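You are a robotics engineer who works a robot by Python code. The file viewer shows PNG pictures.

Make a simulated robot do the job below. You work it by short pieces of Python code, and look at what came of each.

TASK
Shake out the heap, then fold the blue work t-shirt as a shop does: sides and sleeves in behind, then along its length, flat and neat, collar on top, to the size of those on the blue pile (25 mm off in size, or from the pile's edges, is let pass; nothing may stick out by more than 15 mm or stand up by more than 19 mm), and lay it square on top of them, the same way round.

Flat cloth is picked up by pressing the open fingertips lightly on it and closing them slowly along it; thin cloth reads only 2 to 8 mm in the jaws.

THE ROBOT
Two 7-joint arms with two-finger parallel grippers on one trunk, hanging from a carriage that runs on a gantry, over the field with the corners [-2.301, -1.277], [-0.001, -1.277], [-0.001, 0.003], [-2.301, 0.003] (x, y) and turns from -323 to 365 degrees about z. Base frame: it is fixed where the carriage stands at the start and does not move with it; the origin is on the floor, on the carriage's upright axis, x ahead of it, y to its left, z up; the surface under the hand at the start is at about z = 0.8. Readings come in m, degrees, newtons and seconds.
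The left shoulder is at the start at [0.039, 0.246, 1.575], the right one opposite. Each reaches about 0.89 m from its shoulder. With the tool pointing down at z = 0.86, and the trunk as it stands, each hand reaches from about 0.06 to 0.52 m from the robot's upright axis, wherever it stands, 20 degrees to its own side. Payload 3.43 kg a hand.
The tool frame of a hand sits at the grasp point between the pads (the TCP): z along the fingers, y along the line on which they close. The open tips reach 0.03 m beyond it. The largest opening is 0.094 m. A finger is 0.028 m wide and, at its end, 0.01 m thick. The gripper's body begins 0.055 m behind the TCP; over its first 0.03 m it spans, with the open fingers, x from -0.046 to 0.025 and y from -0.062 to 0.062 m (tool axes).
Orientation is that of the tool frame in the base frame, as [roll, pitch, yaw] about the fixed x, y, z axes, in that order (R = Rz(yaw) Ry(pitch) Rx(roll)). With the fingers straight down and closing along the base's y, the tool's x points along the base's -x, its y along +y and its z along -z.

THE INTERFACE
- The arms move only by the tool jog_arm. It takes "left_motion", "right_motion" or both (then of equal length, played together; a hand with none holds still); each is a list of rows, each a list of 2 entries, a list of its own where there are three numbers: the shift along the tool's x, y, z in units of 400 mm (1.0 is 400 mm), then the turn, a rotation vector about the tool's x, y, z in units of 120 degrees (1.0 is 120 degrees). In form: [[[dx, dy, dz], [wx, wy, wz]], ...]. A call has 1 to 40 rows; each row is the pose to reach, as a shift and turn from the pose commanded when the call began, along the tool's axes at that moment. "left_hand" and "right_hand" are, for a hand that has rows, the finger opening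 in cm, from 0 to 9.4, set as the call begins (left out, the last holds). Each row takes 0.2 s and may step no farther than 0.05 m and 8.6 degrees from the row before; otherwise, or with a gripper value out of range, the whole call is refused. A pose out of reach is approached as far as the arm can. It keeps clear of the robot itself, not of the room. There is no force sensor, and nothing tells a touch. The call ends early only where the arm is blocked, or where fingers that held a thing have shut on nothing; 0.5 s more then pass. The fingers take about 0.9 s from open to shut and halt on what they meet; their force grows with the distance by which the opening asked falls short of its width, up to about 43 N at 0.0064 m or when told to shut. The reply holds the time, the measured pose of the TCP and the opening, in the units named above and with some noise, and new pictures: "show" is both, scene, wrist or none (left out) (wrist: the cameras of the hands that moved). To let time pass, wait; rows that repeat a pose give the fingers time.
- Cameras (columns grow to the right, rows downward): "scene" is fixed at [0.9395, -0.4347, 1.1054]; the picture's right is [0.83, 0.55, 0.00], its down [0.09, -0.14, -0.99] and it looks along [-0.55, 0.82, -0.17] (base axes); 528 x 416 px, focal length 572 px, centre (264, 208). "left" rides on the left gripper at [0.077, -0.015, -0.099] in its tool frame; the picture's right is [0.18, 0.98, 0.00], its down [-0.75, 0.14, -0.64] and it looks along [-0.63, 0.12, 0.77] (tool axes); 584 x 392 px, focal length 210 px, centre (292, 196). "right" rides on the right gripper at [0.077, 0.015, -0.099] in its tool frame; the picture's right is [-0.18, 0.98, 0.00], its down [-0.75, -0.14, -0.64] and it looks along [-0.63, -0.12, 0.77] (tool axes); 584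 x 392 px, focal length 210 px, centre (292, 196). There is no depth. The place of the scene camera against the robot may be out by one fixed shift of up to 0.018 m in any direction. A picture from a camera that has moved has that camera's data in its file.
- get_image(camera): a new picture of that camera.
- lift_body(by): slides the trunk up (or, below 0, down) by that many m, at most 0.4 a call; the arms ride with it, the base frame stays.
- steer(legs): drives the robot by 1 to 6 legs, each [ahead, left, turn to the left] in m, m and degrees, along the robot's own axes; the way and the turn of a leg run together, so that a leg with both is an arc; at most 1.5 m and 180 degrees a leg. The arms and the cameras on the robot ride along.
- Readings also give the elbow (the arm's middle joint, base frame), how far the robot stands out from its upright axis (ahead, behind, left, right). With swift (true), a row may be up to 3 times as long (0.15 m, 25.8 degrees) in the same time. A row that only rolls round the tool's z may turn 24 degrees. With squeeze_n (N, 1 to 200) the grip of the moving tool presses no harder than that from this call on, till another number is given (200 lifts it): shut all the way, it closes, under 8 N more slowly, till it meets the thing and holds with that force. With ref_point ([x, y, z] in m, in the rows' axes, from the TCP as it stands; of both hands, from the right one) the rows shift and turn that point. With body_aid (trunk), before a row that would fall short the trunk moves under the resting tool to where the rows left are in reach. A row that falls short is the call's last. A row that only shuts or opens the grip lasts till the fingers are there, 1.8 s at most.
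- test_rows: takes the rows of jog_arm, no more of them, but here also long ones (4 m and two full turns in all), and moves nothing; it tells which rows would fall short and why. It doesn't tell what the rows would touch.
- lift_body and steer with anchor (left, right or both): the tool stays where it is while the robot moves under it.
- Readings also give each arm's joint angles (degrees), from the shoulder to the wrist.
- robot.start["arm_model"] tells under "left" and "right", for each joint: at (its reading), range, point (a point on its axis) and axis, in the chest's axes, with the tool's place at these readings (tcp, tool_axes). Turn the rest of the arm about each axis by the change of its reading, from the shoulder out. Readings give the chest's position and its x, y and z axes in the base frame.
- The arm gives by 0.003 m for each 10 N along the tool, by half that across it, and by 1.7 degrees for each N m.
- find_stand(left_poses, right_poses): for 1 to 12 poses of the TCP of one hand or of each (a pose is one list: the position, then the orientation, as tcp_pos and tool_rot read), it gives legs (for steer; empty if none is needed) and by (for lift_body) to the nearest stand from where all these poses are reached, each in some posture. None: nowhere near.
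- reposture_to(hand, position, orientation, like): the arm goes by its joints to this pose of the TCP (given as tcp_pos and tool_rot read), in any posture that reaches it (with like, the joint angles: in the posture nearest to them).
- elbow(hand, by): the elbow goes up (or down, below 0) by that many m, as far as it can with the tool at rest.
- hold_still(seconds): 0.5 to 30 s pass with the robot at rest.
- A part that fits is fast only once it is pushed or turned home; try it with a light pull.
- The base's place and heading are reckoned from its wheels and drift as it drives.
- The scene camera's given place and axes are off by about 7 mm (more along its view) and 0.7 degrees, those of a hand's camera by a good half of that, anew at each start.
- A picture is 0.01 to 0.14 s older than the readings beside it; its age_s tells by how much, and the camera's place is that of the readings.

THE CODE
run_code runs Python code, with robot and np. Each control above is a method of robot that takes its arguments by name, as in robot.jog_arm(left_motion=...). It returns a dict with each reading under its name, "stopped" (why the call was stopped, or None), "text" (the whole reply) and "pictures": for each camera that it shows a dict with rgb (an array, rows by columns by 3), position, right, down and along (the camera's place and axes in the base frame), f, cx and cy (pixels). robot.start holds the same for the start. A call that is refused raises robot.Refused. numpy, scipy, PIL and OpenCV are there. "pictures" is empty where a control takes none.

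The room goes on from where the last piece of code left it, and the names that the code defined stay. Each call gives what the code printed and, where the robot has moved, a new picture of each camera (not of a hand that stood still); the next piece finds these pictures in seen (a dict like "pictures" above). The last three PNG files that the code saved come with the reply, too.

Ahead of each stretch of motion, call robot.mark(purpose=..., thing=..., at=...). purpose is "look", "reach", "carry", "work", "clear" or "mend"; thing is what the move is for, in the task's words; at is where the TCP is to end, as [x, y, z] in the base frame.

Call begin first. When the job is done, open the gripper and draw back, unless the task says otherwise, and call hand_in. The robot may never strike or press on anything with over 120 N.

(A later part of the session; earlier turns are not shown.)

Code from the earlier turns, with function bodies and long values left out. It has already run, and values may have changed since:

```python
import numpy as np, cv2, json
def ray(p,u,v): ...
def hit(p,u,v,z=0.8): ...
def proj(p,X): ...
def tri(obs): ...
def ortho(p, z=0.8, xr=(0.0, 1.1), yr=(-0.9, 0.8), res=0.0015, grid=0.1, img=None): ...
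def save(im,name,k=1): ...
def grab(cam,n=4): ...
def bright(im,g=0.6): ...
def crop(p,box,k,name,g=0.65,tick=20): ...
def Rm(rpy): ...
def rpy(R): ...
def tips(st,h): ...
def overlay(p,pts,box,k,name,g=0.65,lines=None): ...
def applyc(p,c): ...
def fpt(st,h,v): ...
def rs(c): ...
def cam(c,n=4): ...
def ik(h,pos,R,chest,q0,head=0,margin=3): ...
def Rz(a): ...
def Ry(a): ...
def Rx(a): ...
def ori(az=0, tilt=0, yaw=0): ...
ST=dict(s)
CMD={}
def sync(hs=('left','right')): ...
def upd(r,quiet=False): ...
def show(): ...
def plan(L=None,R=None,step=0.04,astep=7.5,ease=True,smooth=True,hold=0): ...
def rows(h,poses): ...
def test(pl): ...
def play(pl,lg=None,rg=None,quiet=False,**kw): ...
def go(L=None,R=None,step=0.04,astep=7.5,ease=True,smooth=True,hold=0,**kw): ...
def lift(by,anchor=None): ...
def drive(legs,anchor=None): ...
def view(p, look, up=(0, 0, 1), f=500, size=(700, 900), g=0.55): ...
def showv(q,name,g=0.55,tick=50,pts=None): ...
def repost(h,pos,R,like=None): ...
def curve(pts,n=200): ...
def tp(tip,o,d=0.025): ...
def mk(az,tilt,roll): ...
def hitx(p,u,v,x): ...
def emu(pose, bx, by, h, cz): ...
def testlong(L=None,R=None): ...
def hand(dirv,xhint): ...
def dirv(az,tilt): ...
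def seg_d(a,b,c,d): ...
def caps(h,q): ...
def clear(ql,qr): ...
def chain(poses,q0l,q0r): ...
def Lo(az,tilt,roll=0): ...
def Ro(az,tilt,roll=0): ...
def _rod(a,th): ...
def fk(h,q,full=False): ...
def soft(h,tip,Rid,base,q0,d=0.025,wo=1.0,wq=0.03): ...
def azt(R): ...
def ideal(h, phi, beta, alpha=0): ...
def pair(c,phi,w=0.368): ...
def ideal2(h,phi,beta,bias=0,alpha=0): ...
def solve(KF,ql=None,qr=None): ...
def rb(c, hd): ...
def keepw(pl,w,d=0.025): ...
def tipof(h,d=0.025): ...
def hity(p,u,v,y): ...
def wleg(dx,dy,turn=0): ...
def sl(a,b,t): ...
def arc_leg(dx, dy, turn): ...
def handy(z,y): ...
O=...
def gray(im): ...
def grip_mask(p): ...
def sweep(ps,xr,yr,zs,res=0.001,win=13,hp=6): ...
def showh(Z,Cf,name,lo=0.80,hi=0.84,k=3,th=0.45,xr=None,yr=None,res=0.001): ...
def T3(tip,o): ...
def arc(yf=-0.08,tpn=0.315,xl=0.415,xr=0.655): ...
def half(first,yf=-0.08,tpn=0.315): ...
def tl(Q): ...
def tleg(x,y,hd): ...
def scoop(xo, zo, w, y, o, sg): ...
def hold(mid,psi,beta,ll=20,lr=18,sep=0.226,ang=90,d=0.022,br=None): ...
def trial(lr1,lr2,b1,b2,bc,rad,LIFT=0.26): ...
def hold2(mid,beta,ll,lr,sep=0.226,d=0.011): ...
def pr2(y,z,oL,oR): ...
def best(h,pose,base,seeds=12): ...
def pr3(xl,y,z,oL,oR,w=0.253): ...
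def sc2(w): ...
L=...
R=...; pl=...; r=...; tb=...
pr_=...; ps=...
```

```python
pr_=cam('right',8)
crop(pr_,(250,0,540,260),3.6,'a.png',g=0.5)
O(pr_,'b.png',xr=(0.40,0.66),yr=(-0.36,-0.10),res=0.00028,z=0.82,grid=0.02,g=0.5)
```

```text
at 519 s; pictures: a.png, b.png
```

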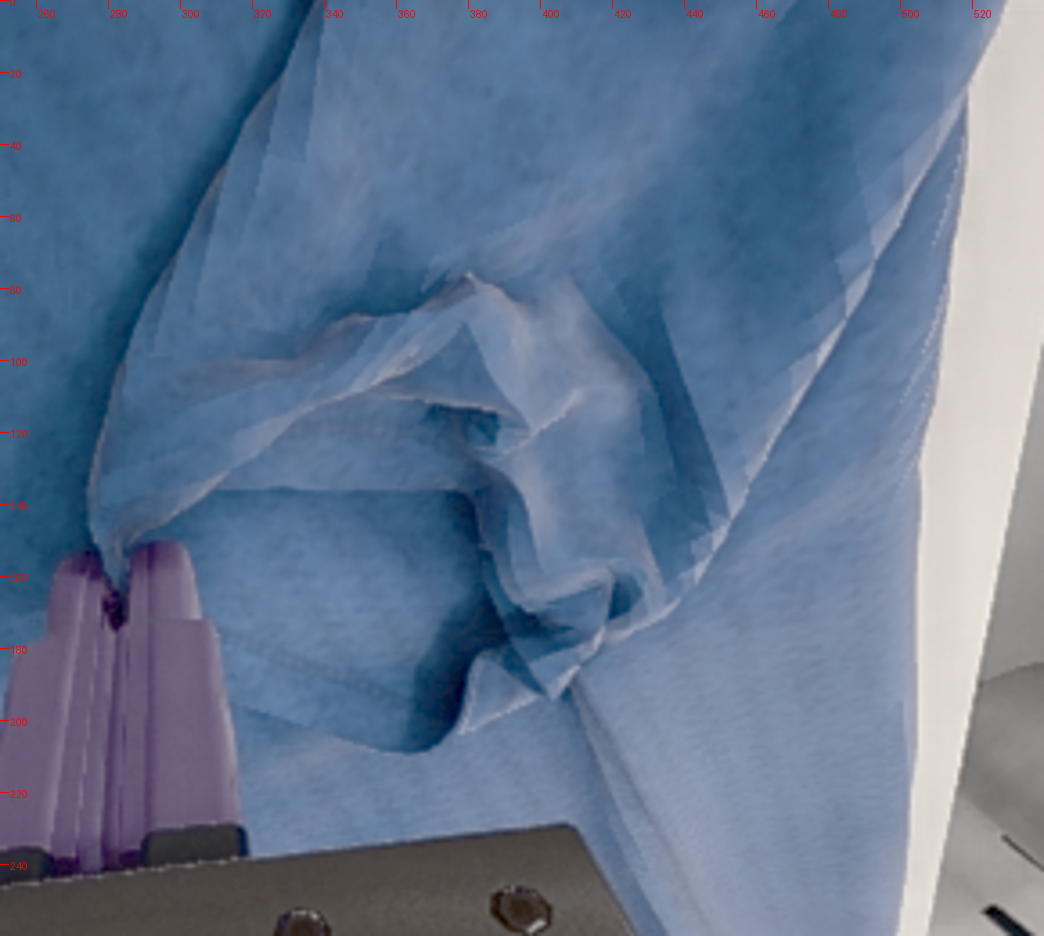

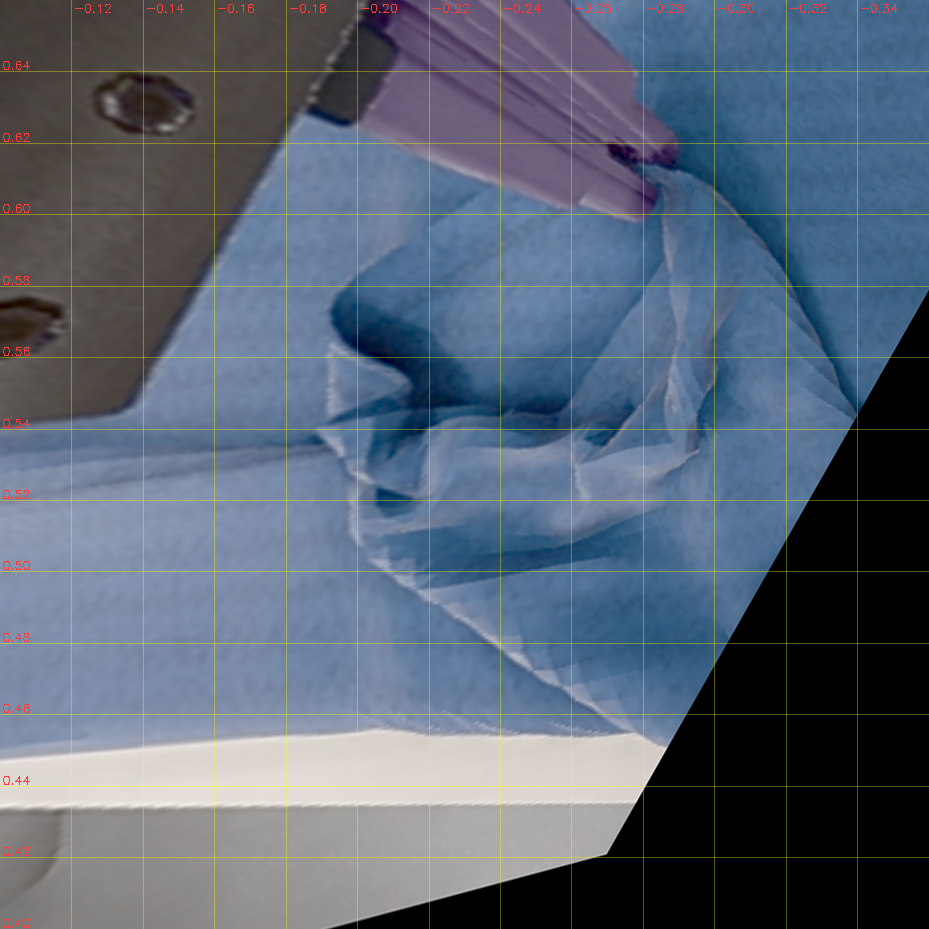

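```python
robot.mark(purpose='clear',thing='blue work t-shirt',at=[0.62,0.19,1.0])
tL=tipof('left',0.03);tR=tipof('right',0.03);oL=CMD['left'][1];oR=CMD['right'][1]
L=[T3(tL+[0.022,0,0.012],oL),T3(tL+[0.05,0,0.06],ori(180,15,-90)),T3((0.63,0.17,0.99),ori(0,5,-90))]
R=[T3(tR+[0.012,0,0.012],ori(160,5,70)),T3(tR+[0.01,0,0.07],ori(160,2,76)),T3((0.56,-0.29,0.97),ori(0,4,90))]
pl=plan(L,R,step=0.03,astep=6);r=test(pl)
if 'every row' in r['text']:
    go([(None,None)],[(None,None)],hold=2,lg=3.0,rg=3.0,quiet=True)
    play(pl)
    ps=cam('scene');pl_=cam('left');pr_=cam('right',8)
    O(pl_,'a.png',xr=(0.3,1.0),yr=(-0.55,0.35),res=0.0009);O(pr_,'b.png',xr=(0.38,0.70),yr=(-0.48,-0.08),res=0.0004,z=0.815,g=0.5)
```

```text
9 rows: every row is in reach
left [0.6272, 0.1682, 1.0195] err [-0.2 -1.8 -0.4] 0.1 grip 0.0299 q [99.4, 21.5, -116.5, 64.9, -68.9, 14.0, 45.2] elb [0.358, 0.303, 1.3551]
right [0.5572, -0.2914, 1.0003] err [-0.7 -1.4  0.4] 0.3 grip 0.0304 q [97.3, 36.1, -110.9, 84.9, -71.4, 4.1, 48.6] elb [0.323, -0.464, 1.341]
chest [-0.0059, -0.0405, 1.315] base [-0.0056, -0.0384, -0.2] t 522.8
at 523 s; pictures: scene, right, left, a.png, b.png
```

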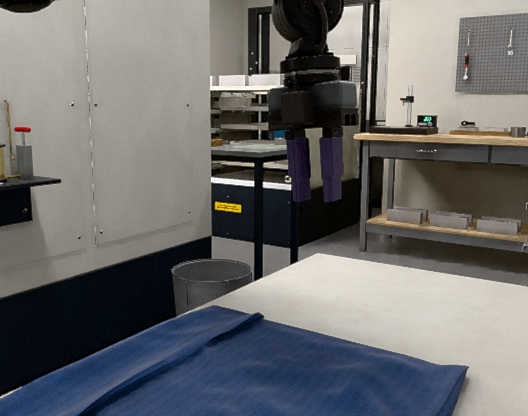

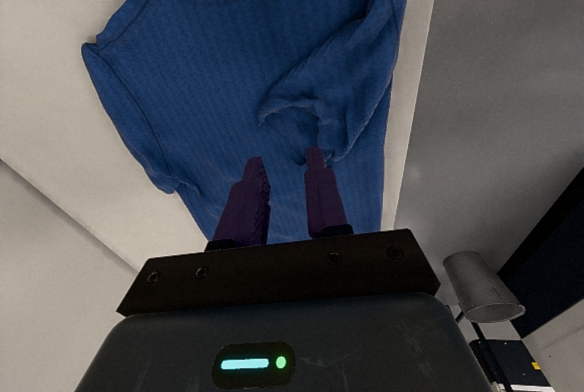

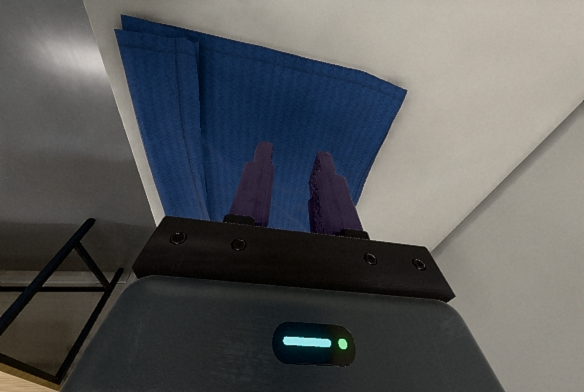

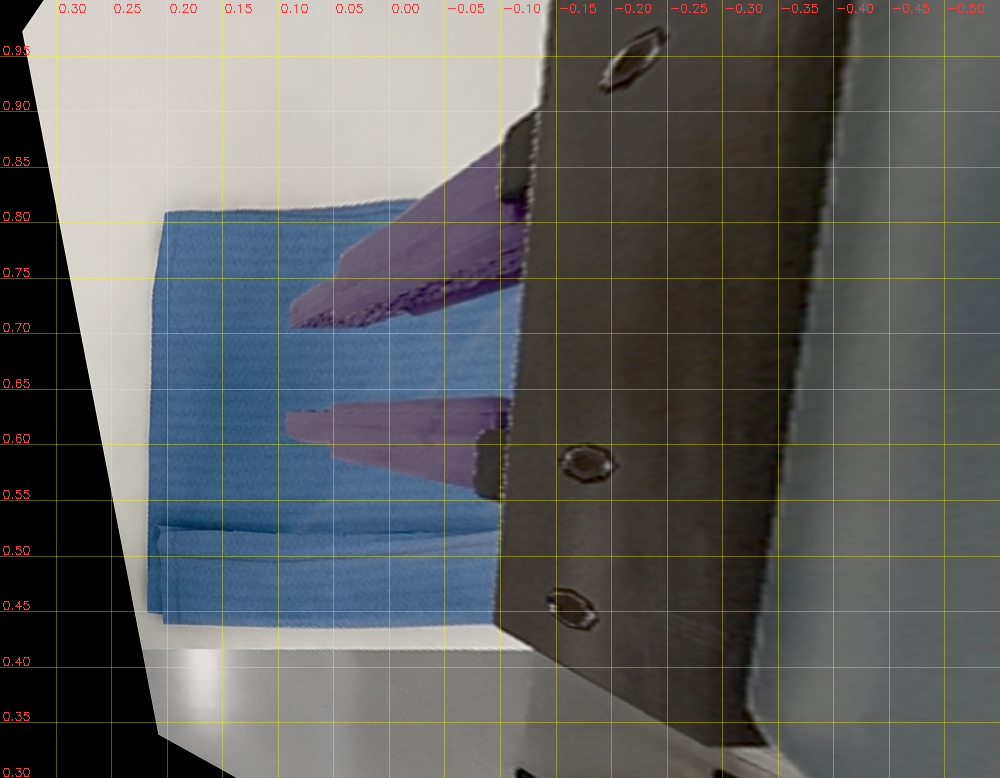

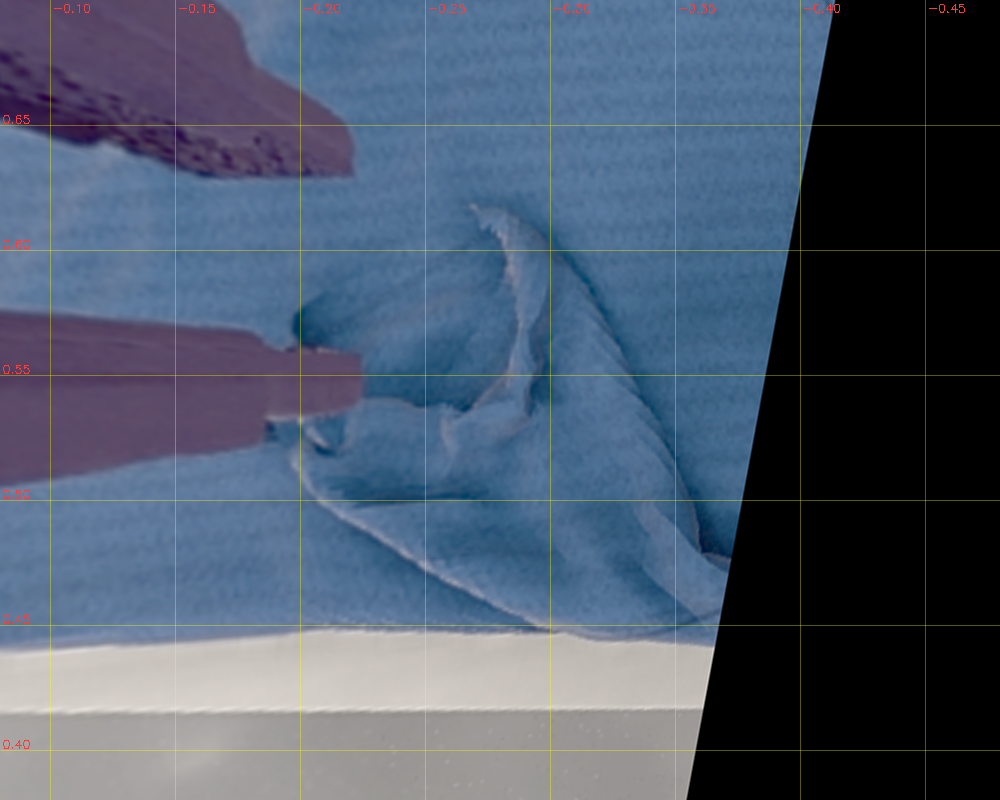

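```python
P60=pr_
crop(pr_,(240,0,440,200),5,'a.png',g=0.5)
O(pr_,'b.png',xr=(0.38,0.92),yr=(-0.50,0.1),res=0.0006,z=0.81,g=0.5)
```

```text
at 523 s; pictures: a.png, b.png
```

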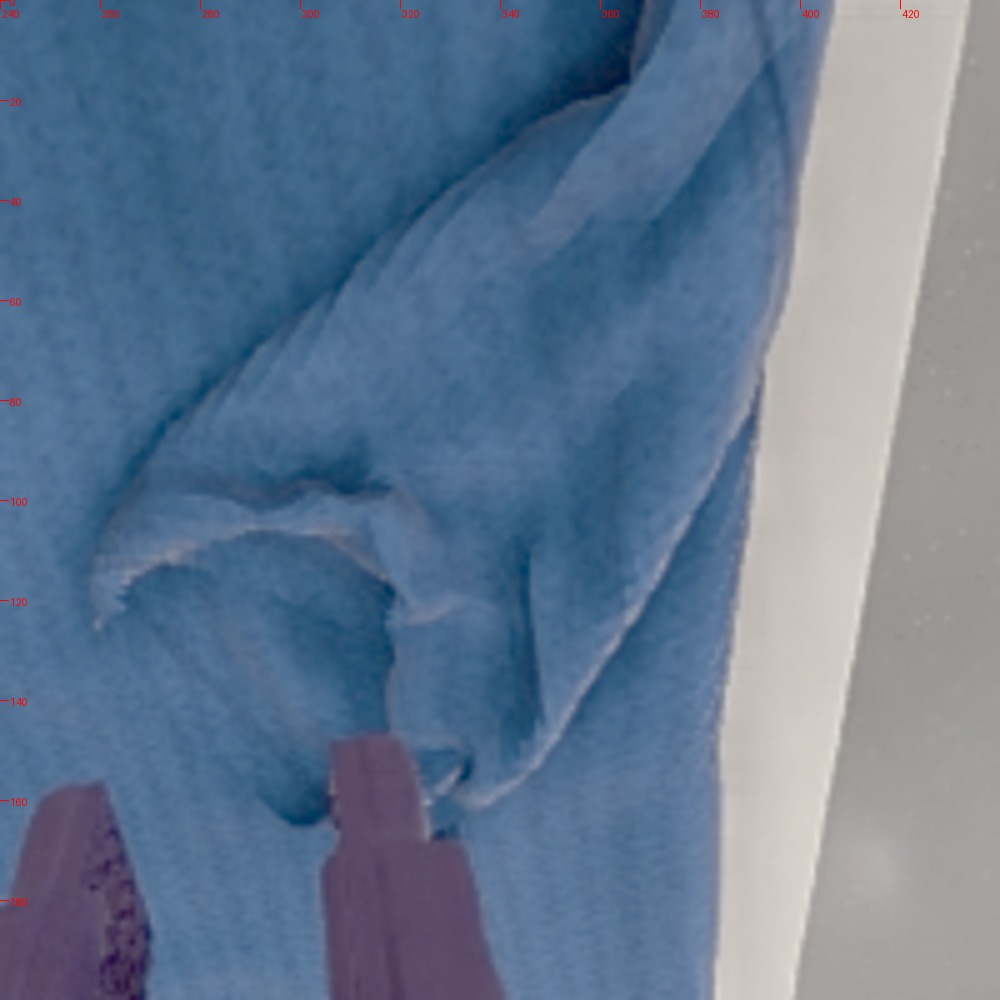

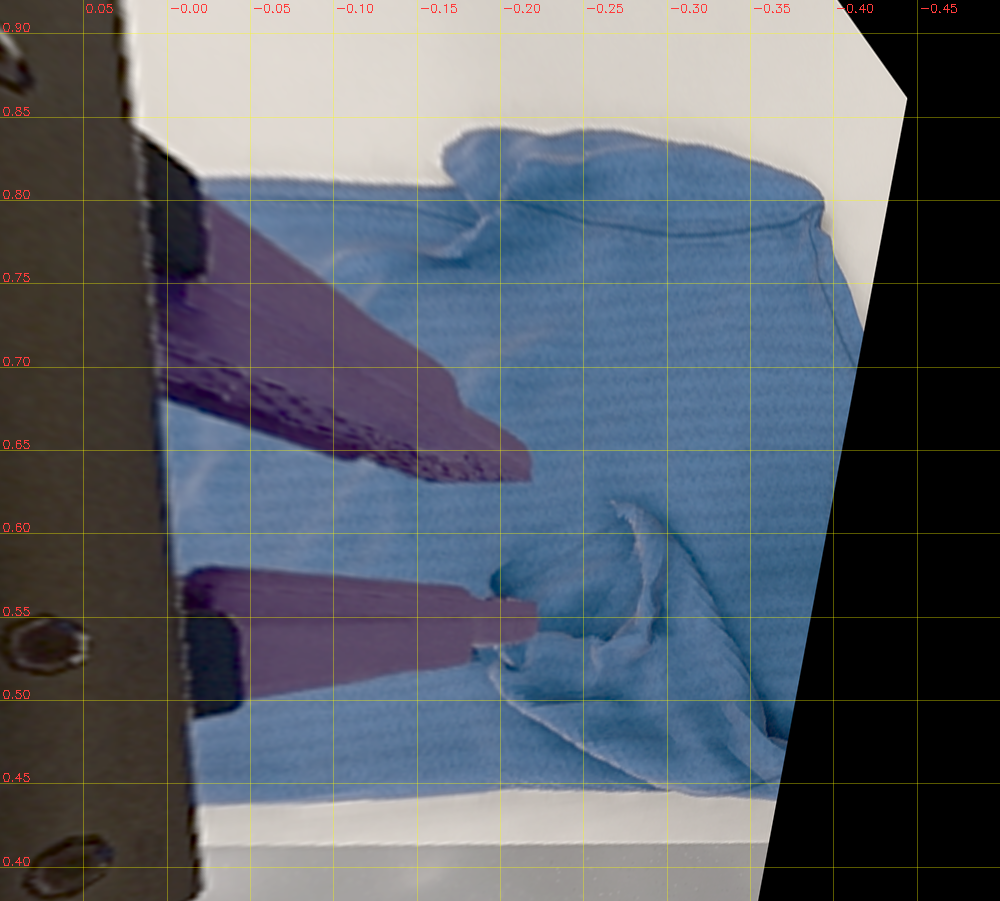

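```python
robot.mark(purpose='reach',thing='blue work t-shirt: upper layer of the near cuff',at=[0.535,-0.24,0.86])
go(None,[T3((0.54,-0.245,0.885),ori(0,0,90))],step=0.03)
P61=cam('right',8)
xr,yr=(0.42,0.66),(-0.34,-0.16)
Z,Cf=sweep([P60,P61],xr,yr,np.arange(0.80,0.86,0.001),win=13)
showh(Z,Cf,'a.png',hi=0.85,k=4,th=0.3)
O(P61,'b.png',xr=xr,yr=yr,res=0.00025,z=0.82,grid=0.02,g=0.5)
crop(P61,(200,0,440,240),4,'c.png',g=0.5)
```

```text
left [0.627, 0.1684, 1.0192] err [-0.4 -1.6 -0.7] 0.1 grip 0.0299 q [99.3, 21.5, -116.6, 64.8, -68.9, 14.0, 45.2] elb [0.359, 0.303, 1.355]
right [0.5399, -0.2462, 0.9155] err [-0.1 -1.2  0.5] 0.2 grip 0.0304 q [88.7, 28.2, -113.5, 78.8, -66.0, 3.4, 51.2] elb [0.345, -0.422, 1.296]
chest [-0.0059, -0.0404, 1.3159] base [-0.0056, -0.0384, -0.2] t 524.2
at 524 s; pictures: scene, right, a.png, b.png, c.png
```

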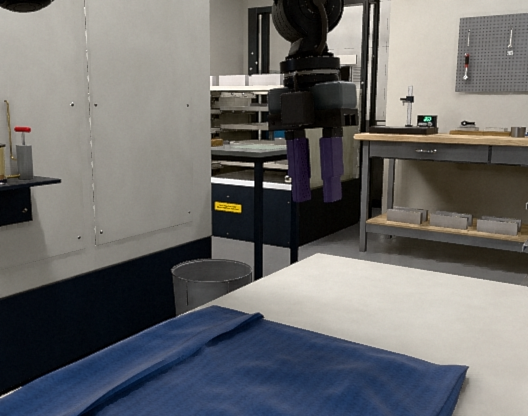

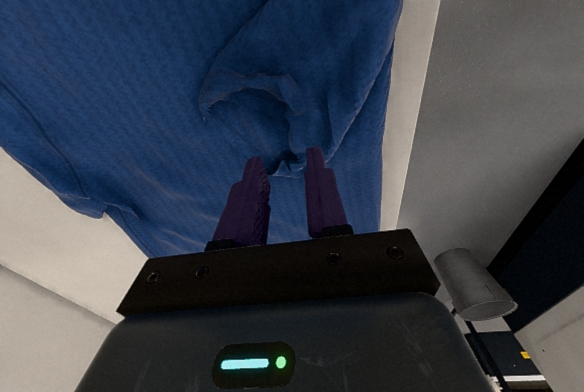

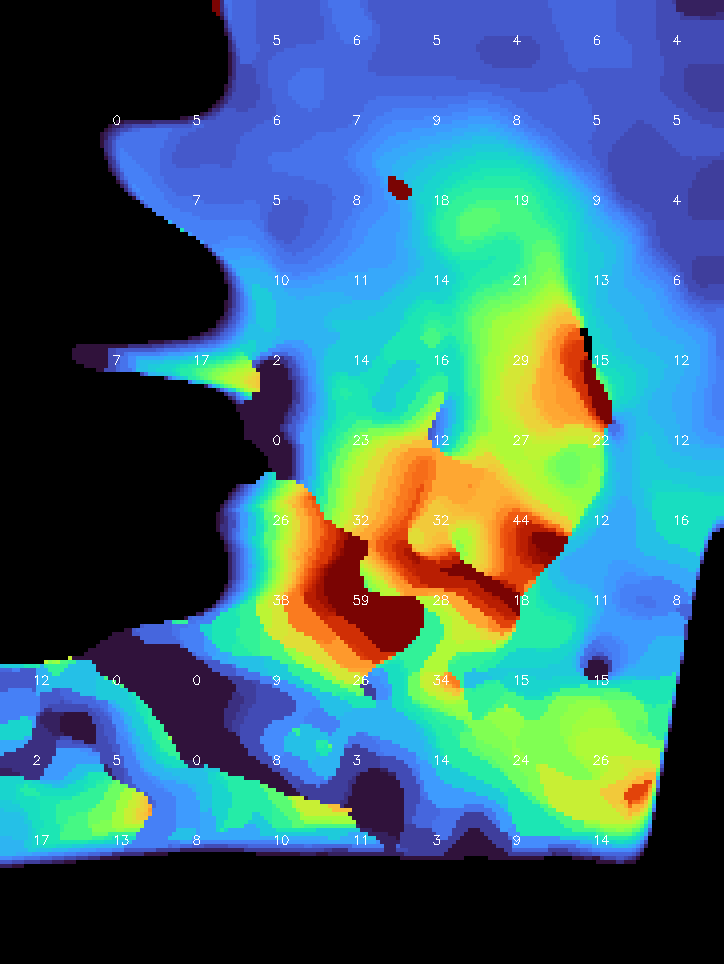

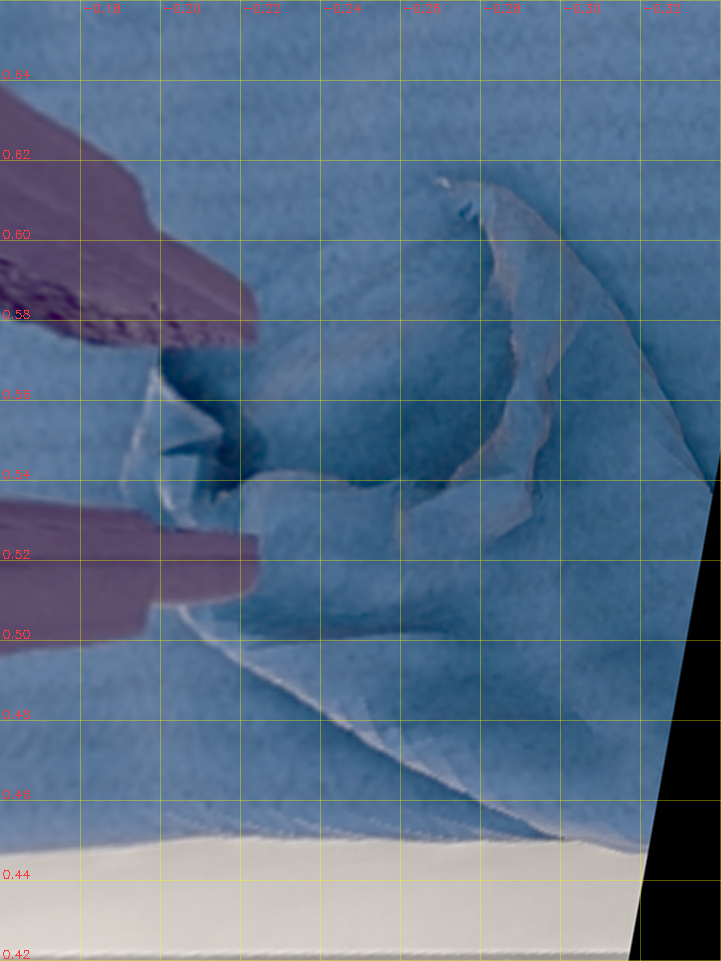

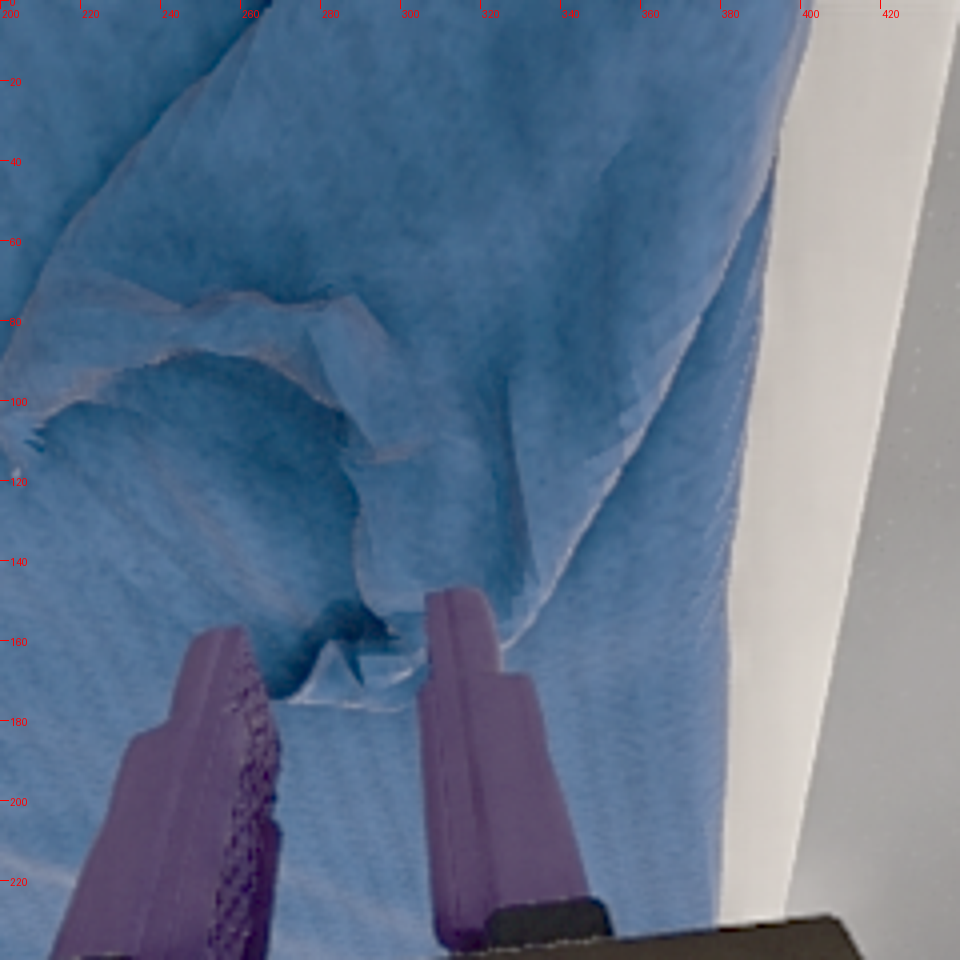

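```python
o=ori(180,8,90)
go(None,[T3((0.536,-0.243,0.845),o),T3((0.535,-0.243,0.817),o)],step=0.025,rg=3.6,quiet=True)
go(None,[T3((0.535,-0.243,0.816),o)],hold=1,rg=1.6,quiet=True)
go(None,[(None,None)],hold=3,rg=0,quiet=True);print(ST['right_grip_width'])
robot.mark(purpose='work',thing='blue work t-shirt: draw the near sleeve flat',at=[0.59,-0.195,0.856])
pl=plan(None,[T3((0.545,-0.238,0.838),ori(185,8,94)),T3((0.572,-0.21,0.838),ori(195,8,106)),T3((0.59,-0.195,0.826),ori(205,8,115))],step=0.015,astep=5)
r=test(pl)
if 'every row' in r['text'] and ST['right_grip_width']>0.0012:
    play(pl)
pr_=cam('right',8)
O(pr_,'a.png',xr=(0.40,0.70),yr=(-0.40,-0.10),res=0.00033,z=0.815,grid=0.02,g=0.5)
save(bright(pr_['rgb'],0.5)[:270],'b.png',2)
```

```text
0.0024
8 rows: every row is in reach
left [0.6271, 0.1679, 1.0192] err [-0.3 -2.1 -0.7] 0.1 grip 0.0299 q [99.3, 21.5, -116.6, 64.8, -68.9, 14.0, 45.2] elb [0.359, 0.303, 1.355]
right [0.5939, -0.1952, 0.8563] err [ 0.1 -2.   0.6] 0.4 grip 0.0024 q [79.4, -3.4, -132.6, 29.3, -65.6, 31.1, 16.1] elb [0.361, -0.244, 1.2329]
chest [-0.0059, -0.0406, 1.3159] base [-0.0056, -0.0385, -0.2] t 530.6
at 531 s; pictures: scene, right, a.png, b.png
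```

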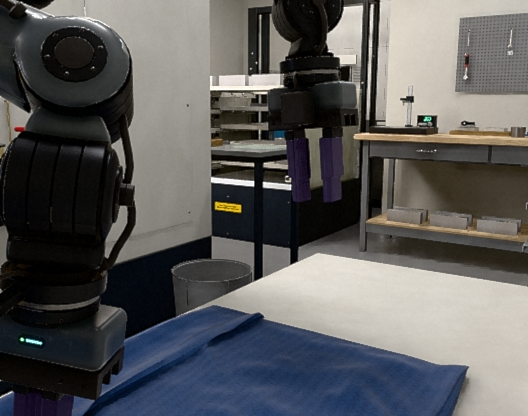

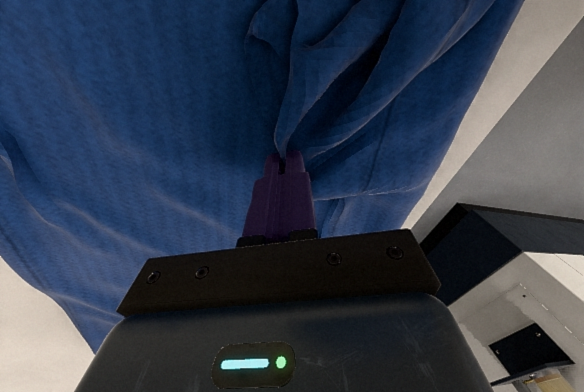

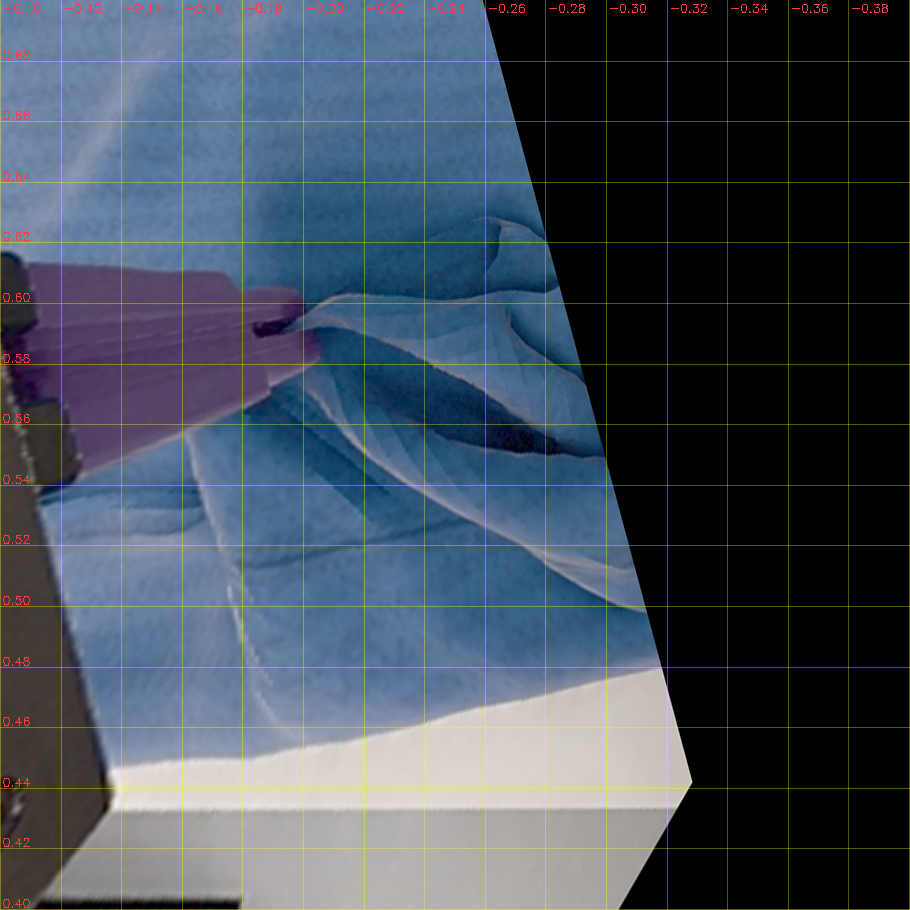

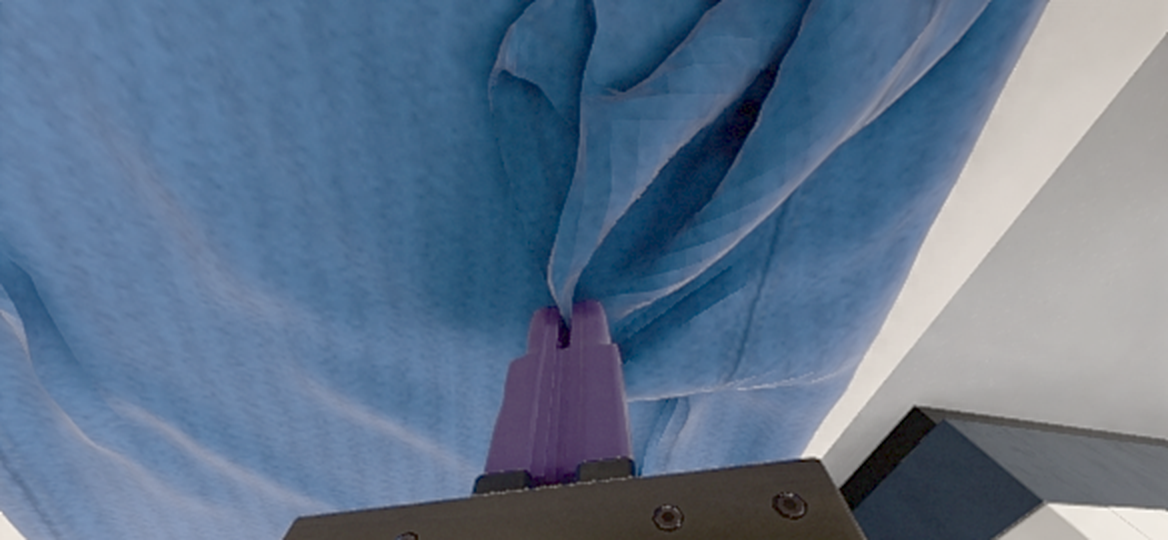

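```python
robot.mark(purpose='work',thing='blue work t-shirt: draw the near sleeve flat',at=[0.612,-0.25,0.856])
pl=plan(None,[T3((0.592,-0.222,0.848),ori(195,7,106)),T3((0.605,-0.248,0.842),ori(185,6,98)),T3((0.615,-0.252,0.826),ori(185,6,98))],step=0.015,astep=5)
r=test(pl)
if 'every row' in r['text']: play(pl)
pr_=cam('right',8)
O(pr_,'a.png',xr=(0.40,0.70),yr=(-0.40,-0.10),res=0.00033,z=0.815,grid=0.02,g=0.5)
save(bright(pr_['rgb'],0.5)[:270],'b.png',2)
```

```text
7 rows: every row is in reach
left [0.627, 0.1683, 1.0193] err [-0.4 -1.7 -0.6] 0.1 grip 0.0299 q [99.4, 21.5, -116.6, 64.9, -68.9, 14.0, 45.2] elb [0.358, 0.303, 1.355]
right [0.618, -0.253, 0.8559] err [-0.1 -1.3  0.1] 0.4 grip 0.0024 q [77.3, -1.3, -139.1, 20.3, -61.1, 41.1, 27.2] elb [0.358, -0.259, 1.218]
chest [-0.006, -0.0404, 1.3152] base [-0.0056, -0.0384, -0.2] t 532.7
at 533 s; pictures: scene, right, a.png, b.png
```

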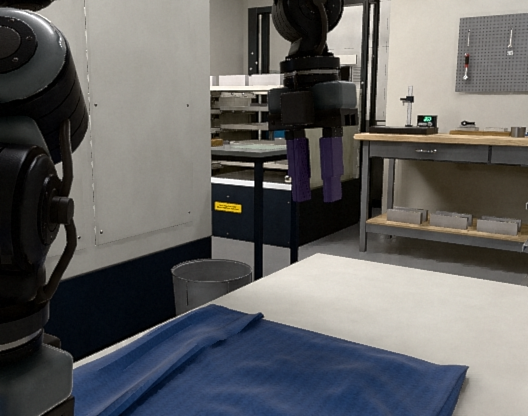

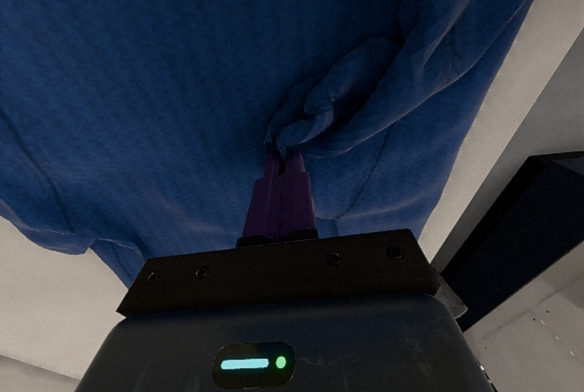

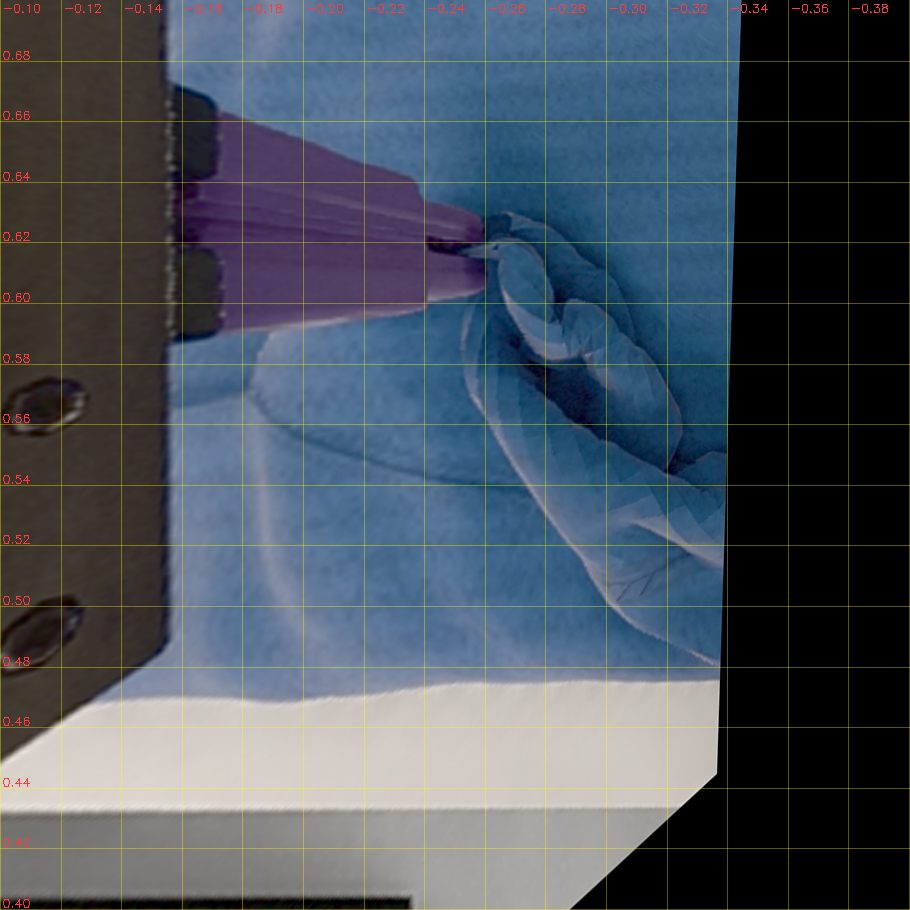

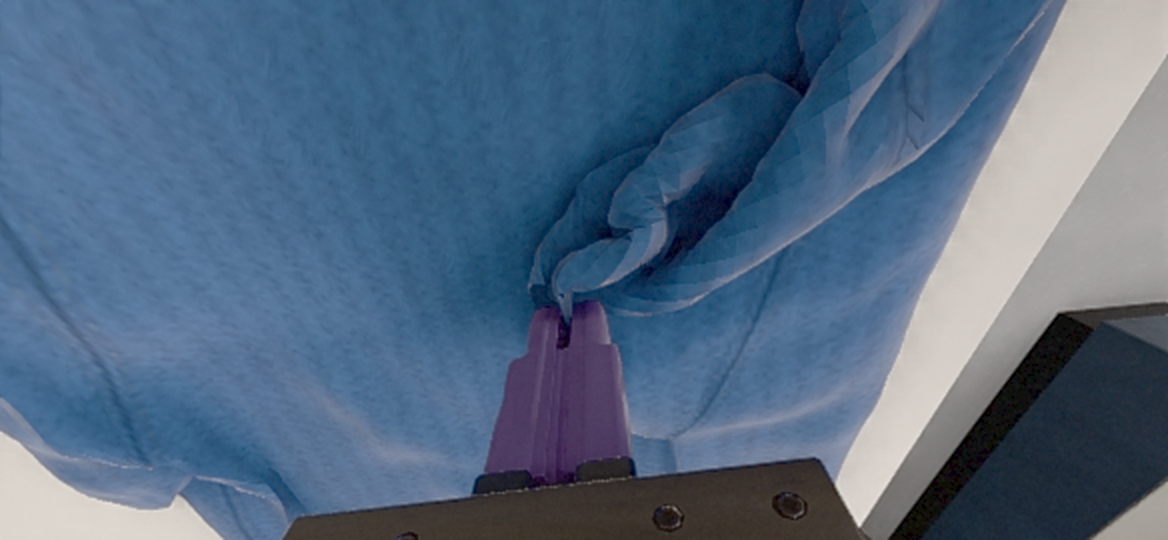

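```python
pl=plan(None,[T3((0.616,-0.235,0.828),ori(190,6,104)),T3((0.618,-0.222,0.820),ori(195,6,110))],step=0.015,astep=5)
r=test(pl)
if 'every row' in r['text']:
    play(pl,quiet=True)
    robot.mark(purpose='reach',thing='blue work t-shirt: top corner of the near cuff',at=[0.60,-0.30,0.96])
    go(None,[(None,None)],hold=2,rg=2.6,quiet=True)
    go(None,[T3((0.632,-0.216,0.835),ori(195,3,110)),T3((0.625,-0.25,0.90),ori(0,0,100)),T3((0.60,-0.315,0.95),ori(0,3,90))],step=0.03)
P62=pr_=cam('right',8)
O(pr_,'a.png',xr=(0.40,0.70),yr=(-0.44,-0.12),res=0.00033,z=0.815,grid=0.02,g=0.5)
save(bright(pr_['rgb'],0.5)[:270],'b.png',2)
```

```text
4 rows: every row is in reach
left [0.6269, 0.1684, 1.0191] err [-0.5 -1.6 -0.8] 0.1 grip 0.0299 q [99.4, 21.5, -116.5, 64.9, -68.9, 14.0, 45.2] elb [0.358, 0.303, 1.355]
right [0.5979, -0.3166, 0.9804] err [-0.5 -1.6  0.4] 0.2 grip 0.0264 q [94.1, 31.7, -112.0, 69.6, -69.9, 8.1, 38.9] elb [0.337, -0.441, 1.326]
chest [-0.006, -0.0405, 1.3155] base [-0.0056, -0.0384, -0.2] t 537.3
at 537 s; pictures: scene, right, a.png, b.png
```

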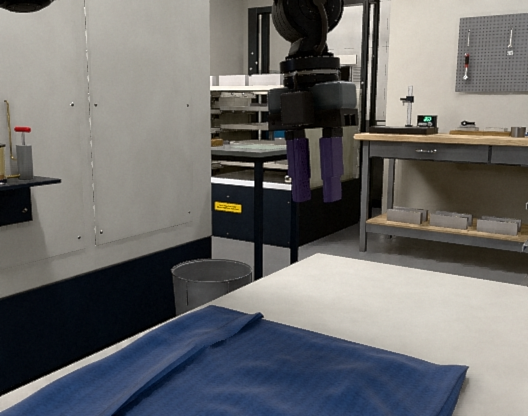

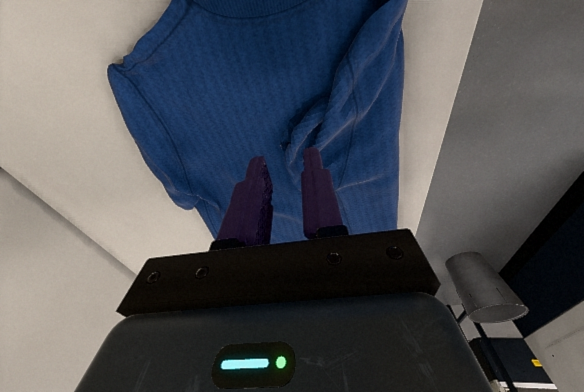

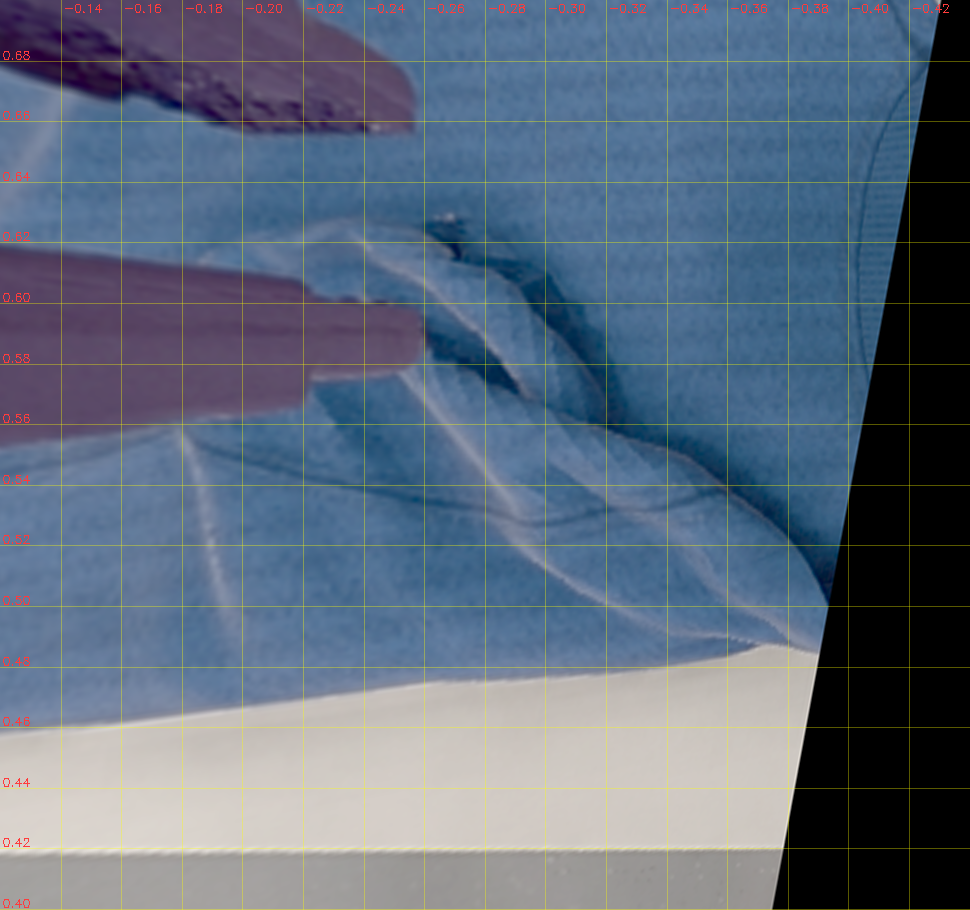

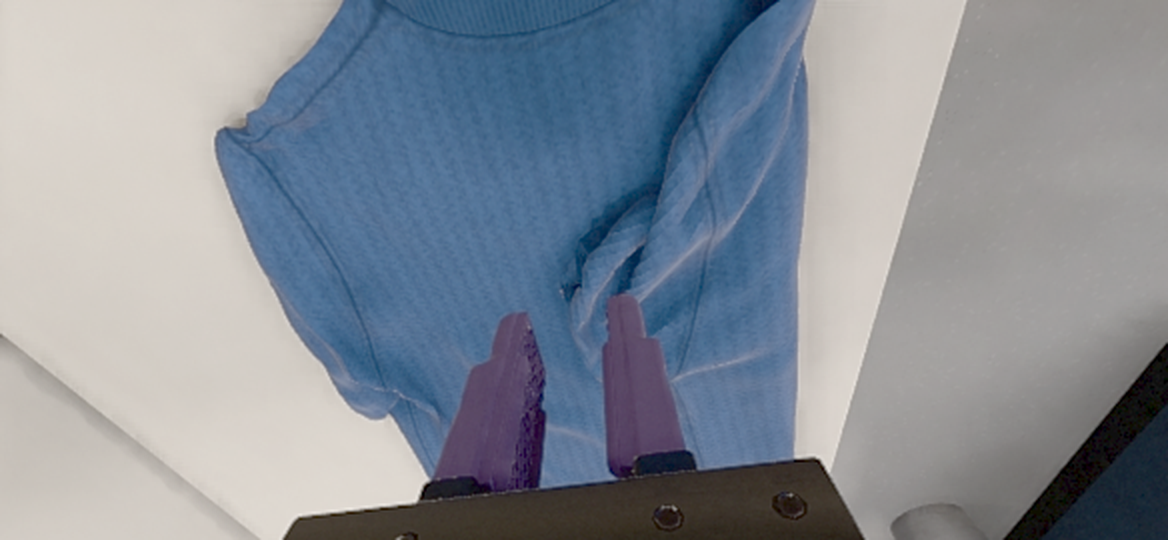

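```python
robot.mark(purpose='reach',thing='blue work t-shirt: top corner of the near cuff',at=[0.62,-0.277,0.84])
lift(-0.085)
o=ori(165,8,75);n=np.array([np.cos(np.radians(-15)),np.sin(np.radians(-15)),0])
def cp(w,z=0.808): 
    c=np.array([0.619,-0.277,z+w/2*np.sin(np.radians(8))]);return T3(c,o)
pl=plan(None,[T3((0.615,-0.285,0.855),o),cp(0.04)],step=0.025)
r=test(pl)
pl2=plan(None,[T3((0.615,-0.285,0.855),o),cp(0.04),T3((0.635,-0.283,0.84),ori(165,6,78)),T3((0.68,-0.29,0.835),ori(165,6,85)),T3((0.688,-0.29,0.818),ori(165,6,85))],step=0.025);r2=test(pl2)
pr_=cam('right',8)
O(pr_,'a.png',xr=(0.50,0.70),yr=(-0.38,-0.18),res=0.00022,z=0.815,grid=0.02,g=0.5)
xr,yr=(0.46,0.68),(-0.38,-0.2)
Z,Cf=sweep([P62,pr_],xr,yr,np.arange(0.80,0.86,0.001),win=13)
showh(Z,Cf,'b.png',hi=0.85,k=4,th=0.3)
```

```text
left [0.6271, 0.1685, 0.935] err [0. 0. 0.] 0.0 grip 0.0299 q [99.4, 21.6, -116.9, 65.1, -68.6, 14.1, 45.5] elb [0.358, 0.303, 1.272]
right [0.5988, -0.3167, 0.8958] err [0. 0. 0.] 0.0 grip 0.0264 q [94.2, 31.4, -112.6, 69.3, -69.6, 8.5, 39.0] elb [0.337, -0.44, 1.242]
chest [-0.0055, -0.0405, 1.2321] base [-0.0056, -0.0384, -0.2] t 538.9
6 rows: every row is in reach
10 rows: right hand would fall short: row 8, 9, 10 (row 8: joint 3 at its end (1 is at the shoulder); short by 0.015 m and 2.0 degrees; another posture of the arm reaches the last pose; with body_aid the robot looks for a place from which the rows are in reach)
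at 539 s; pictures: scene, right, left, a.png, b.png
```

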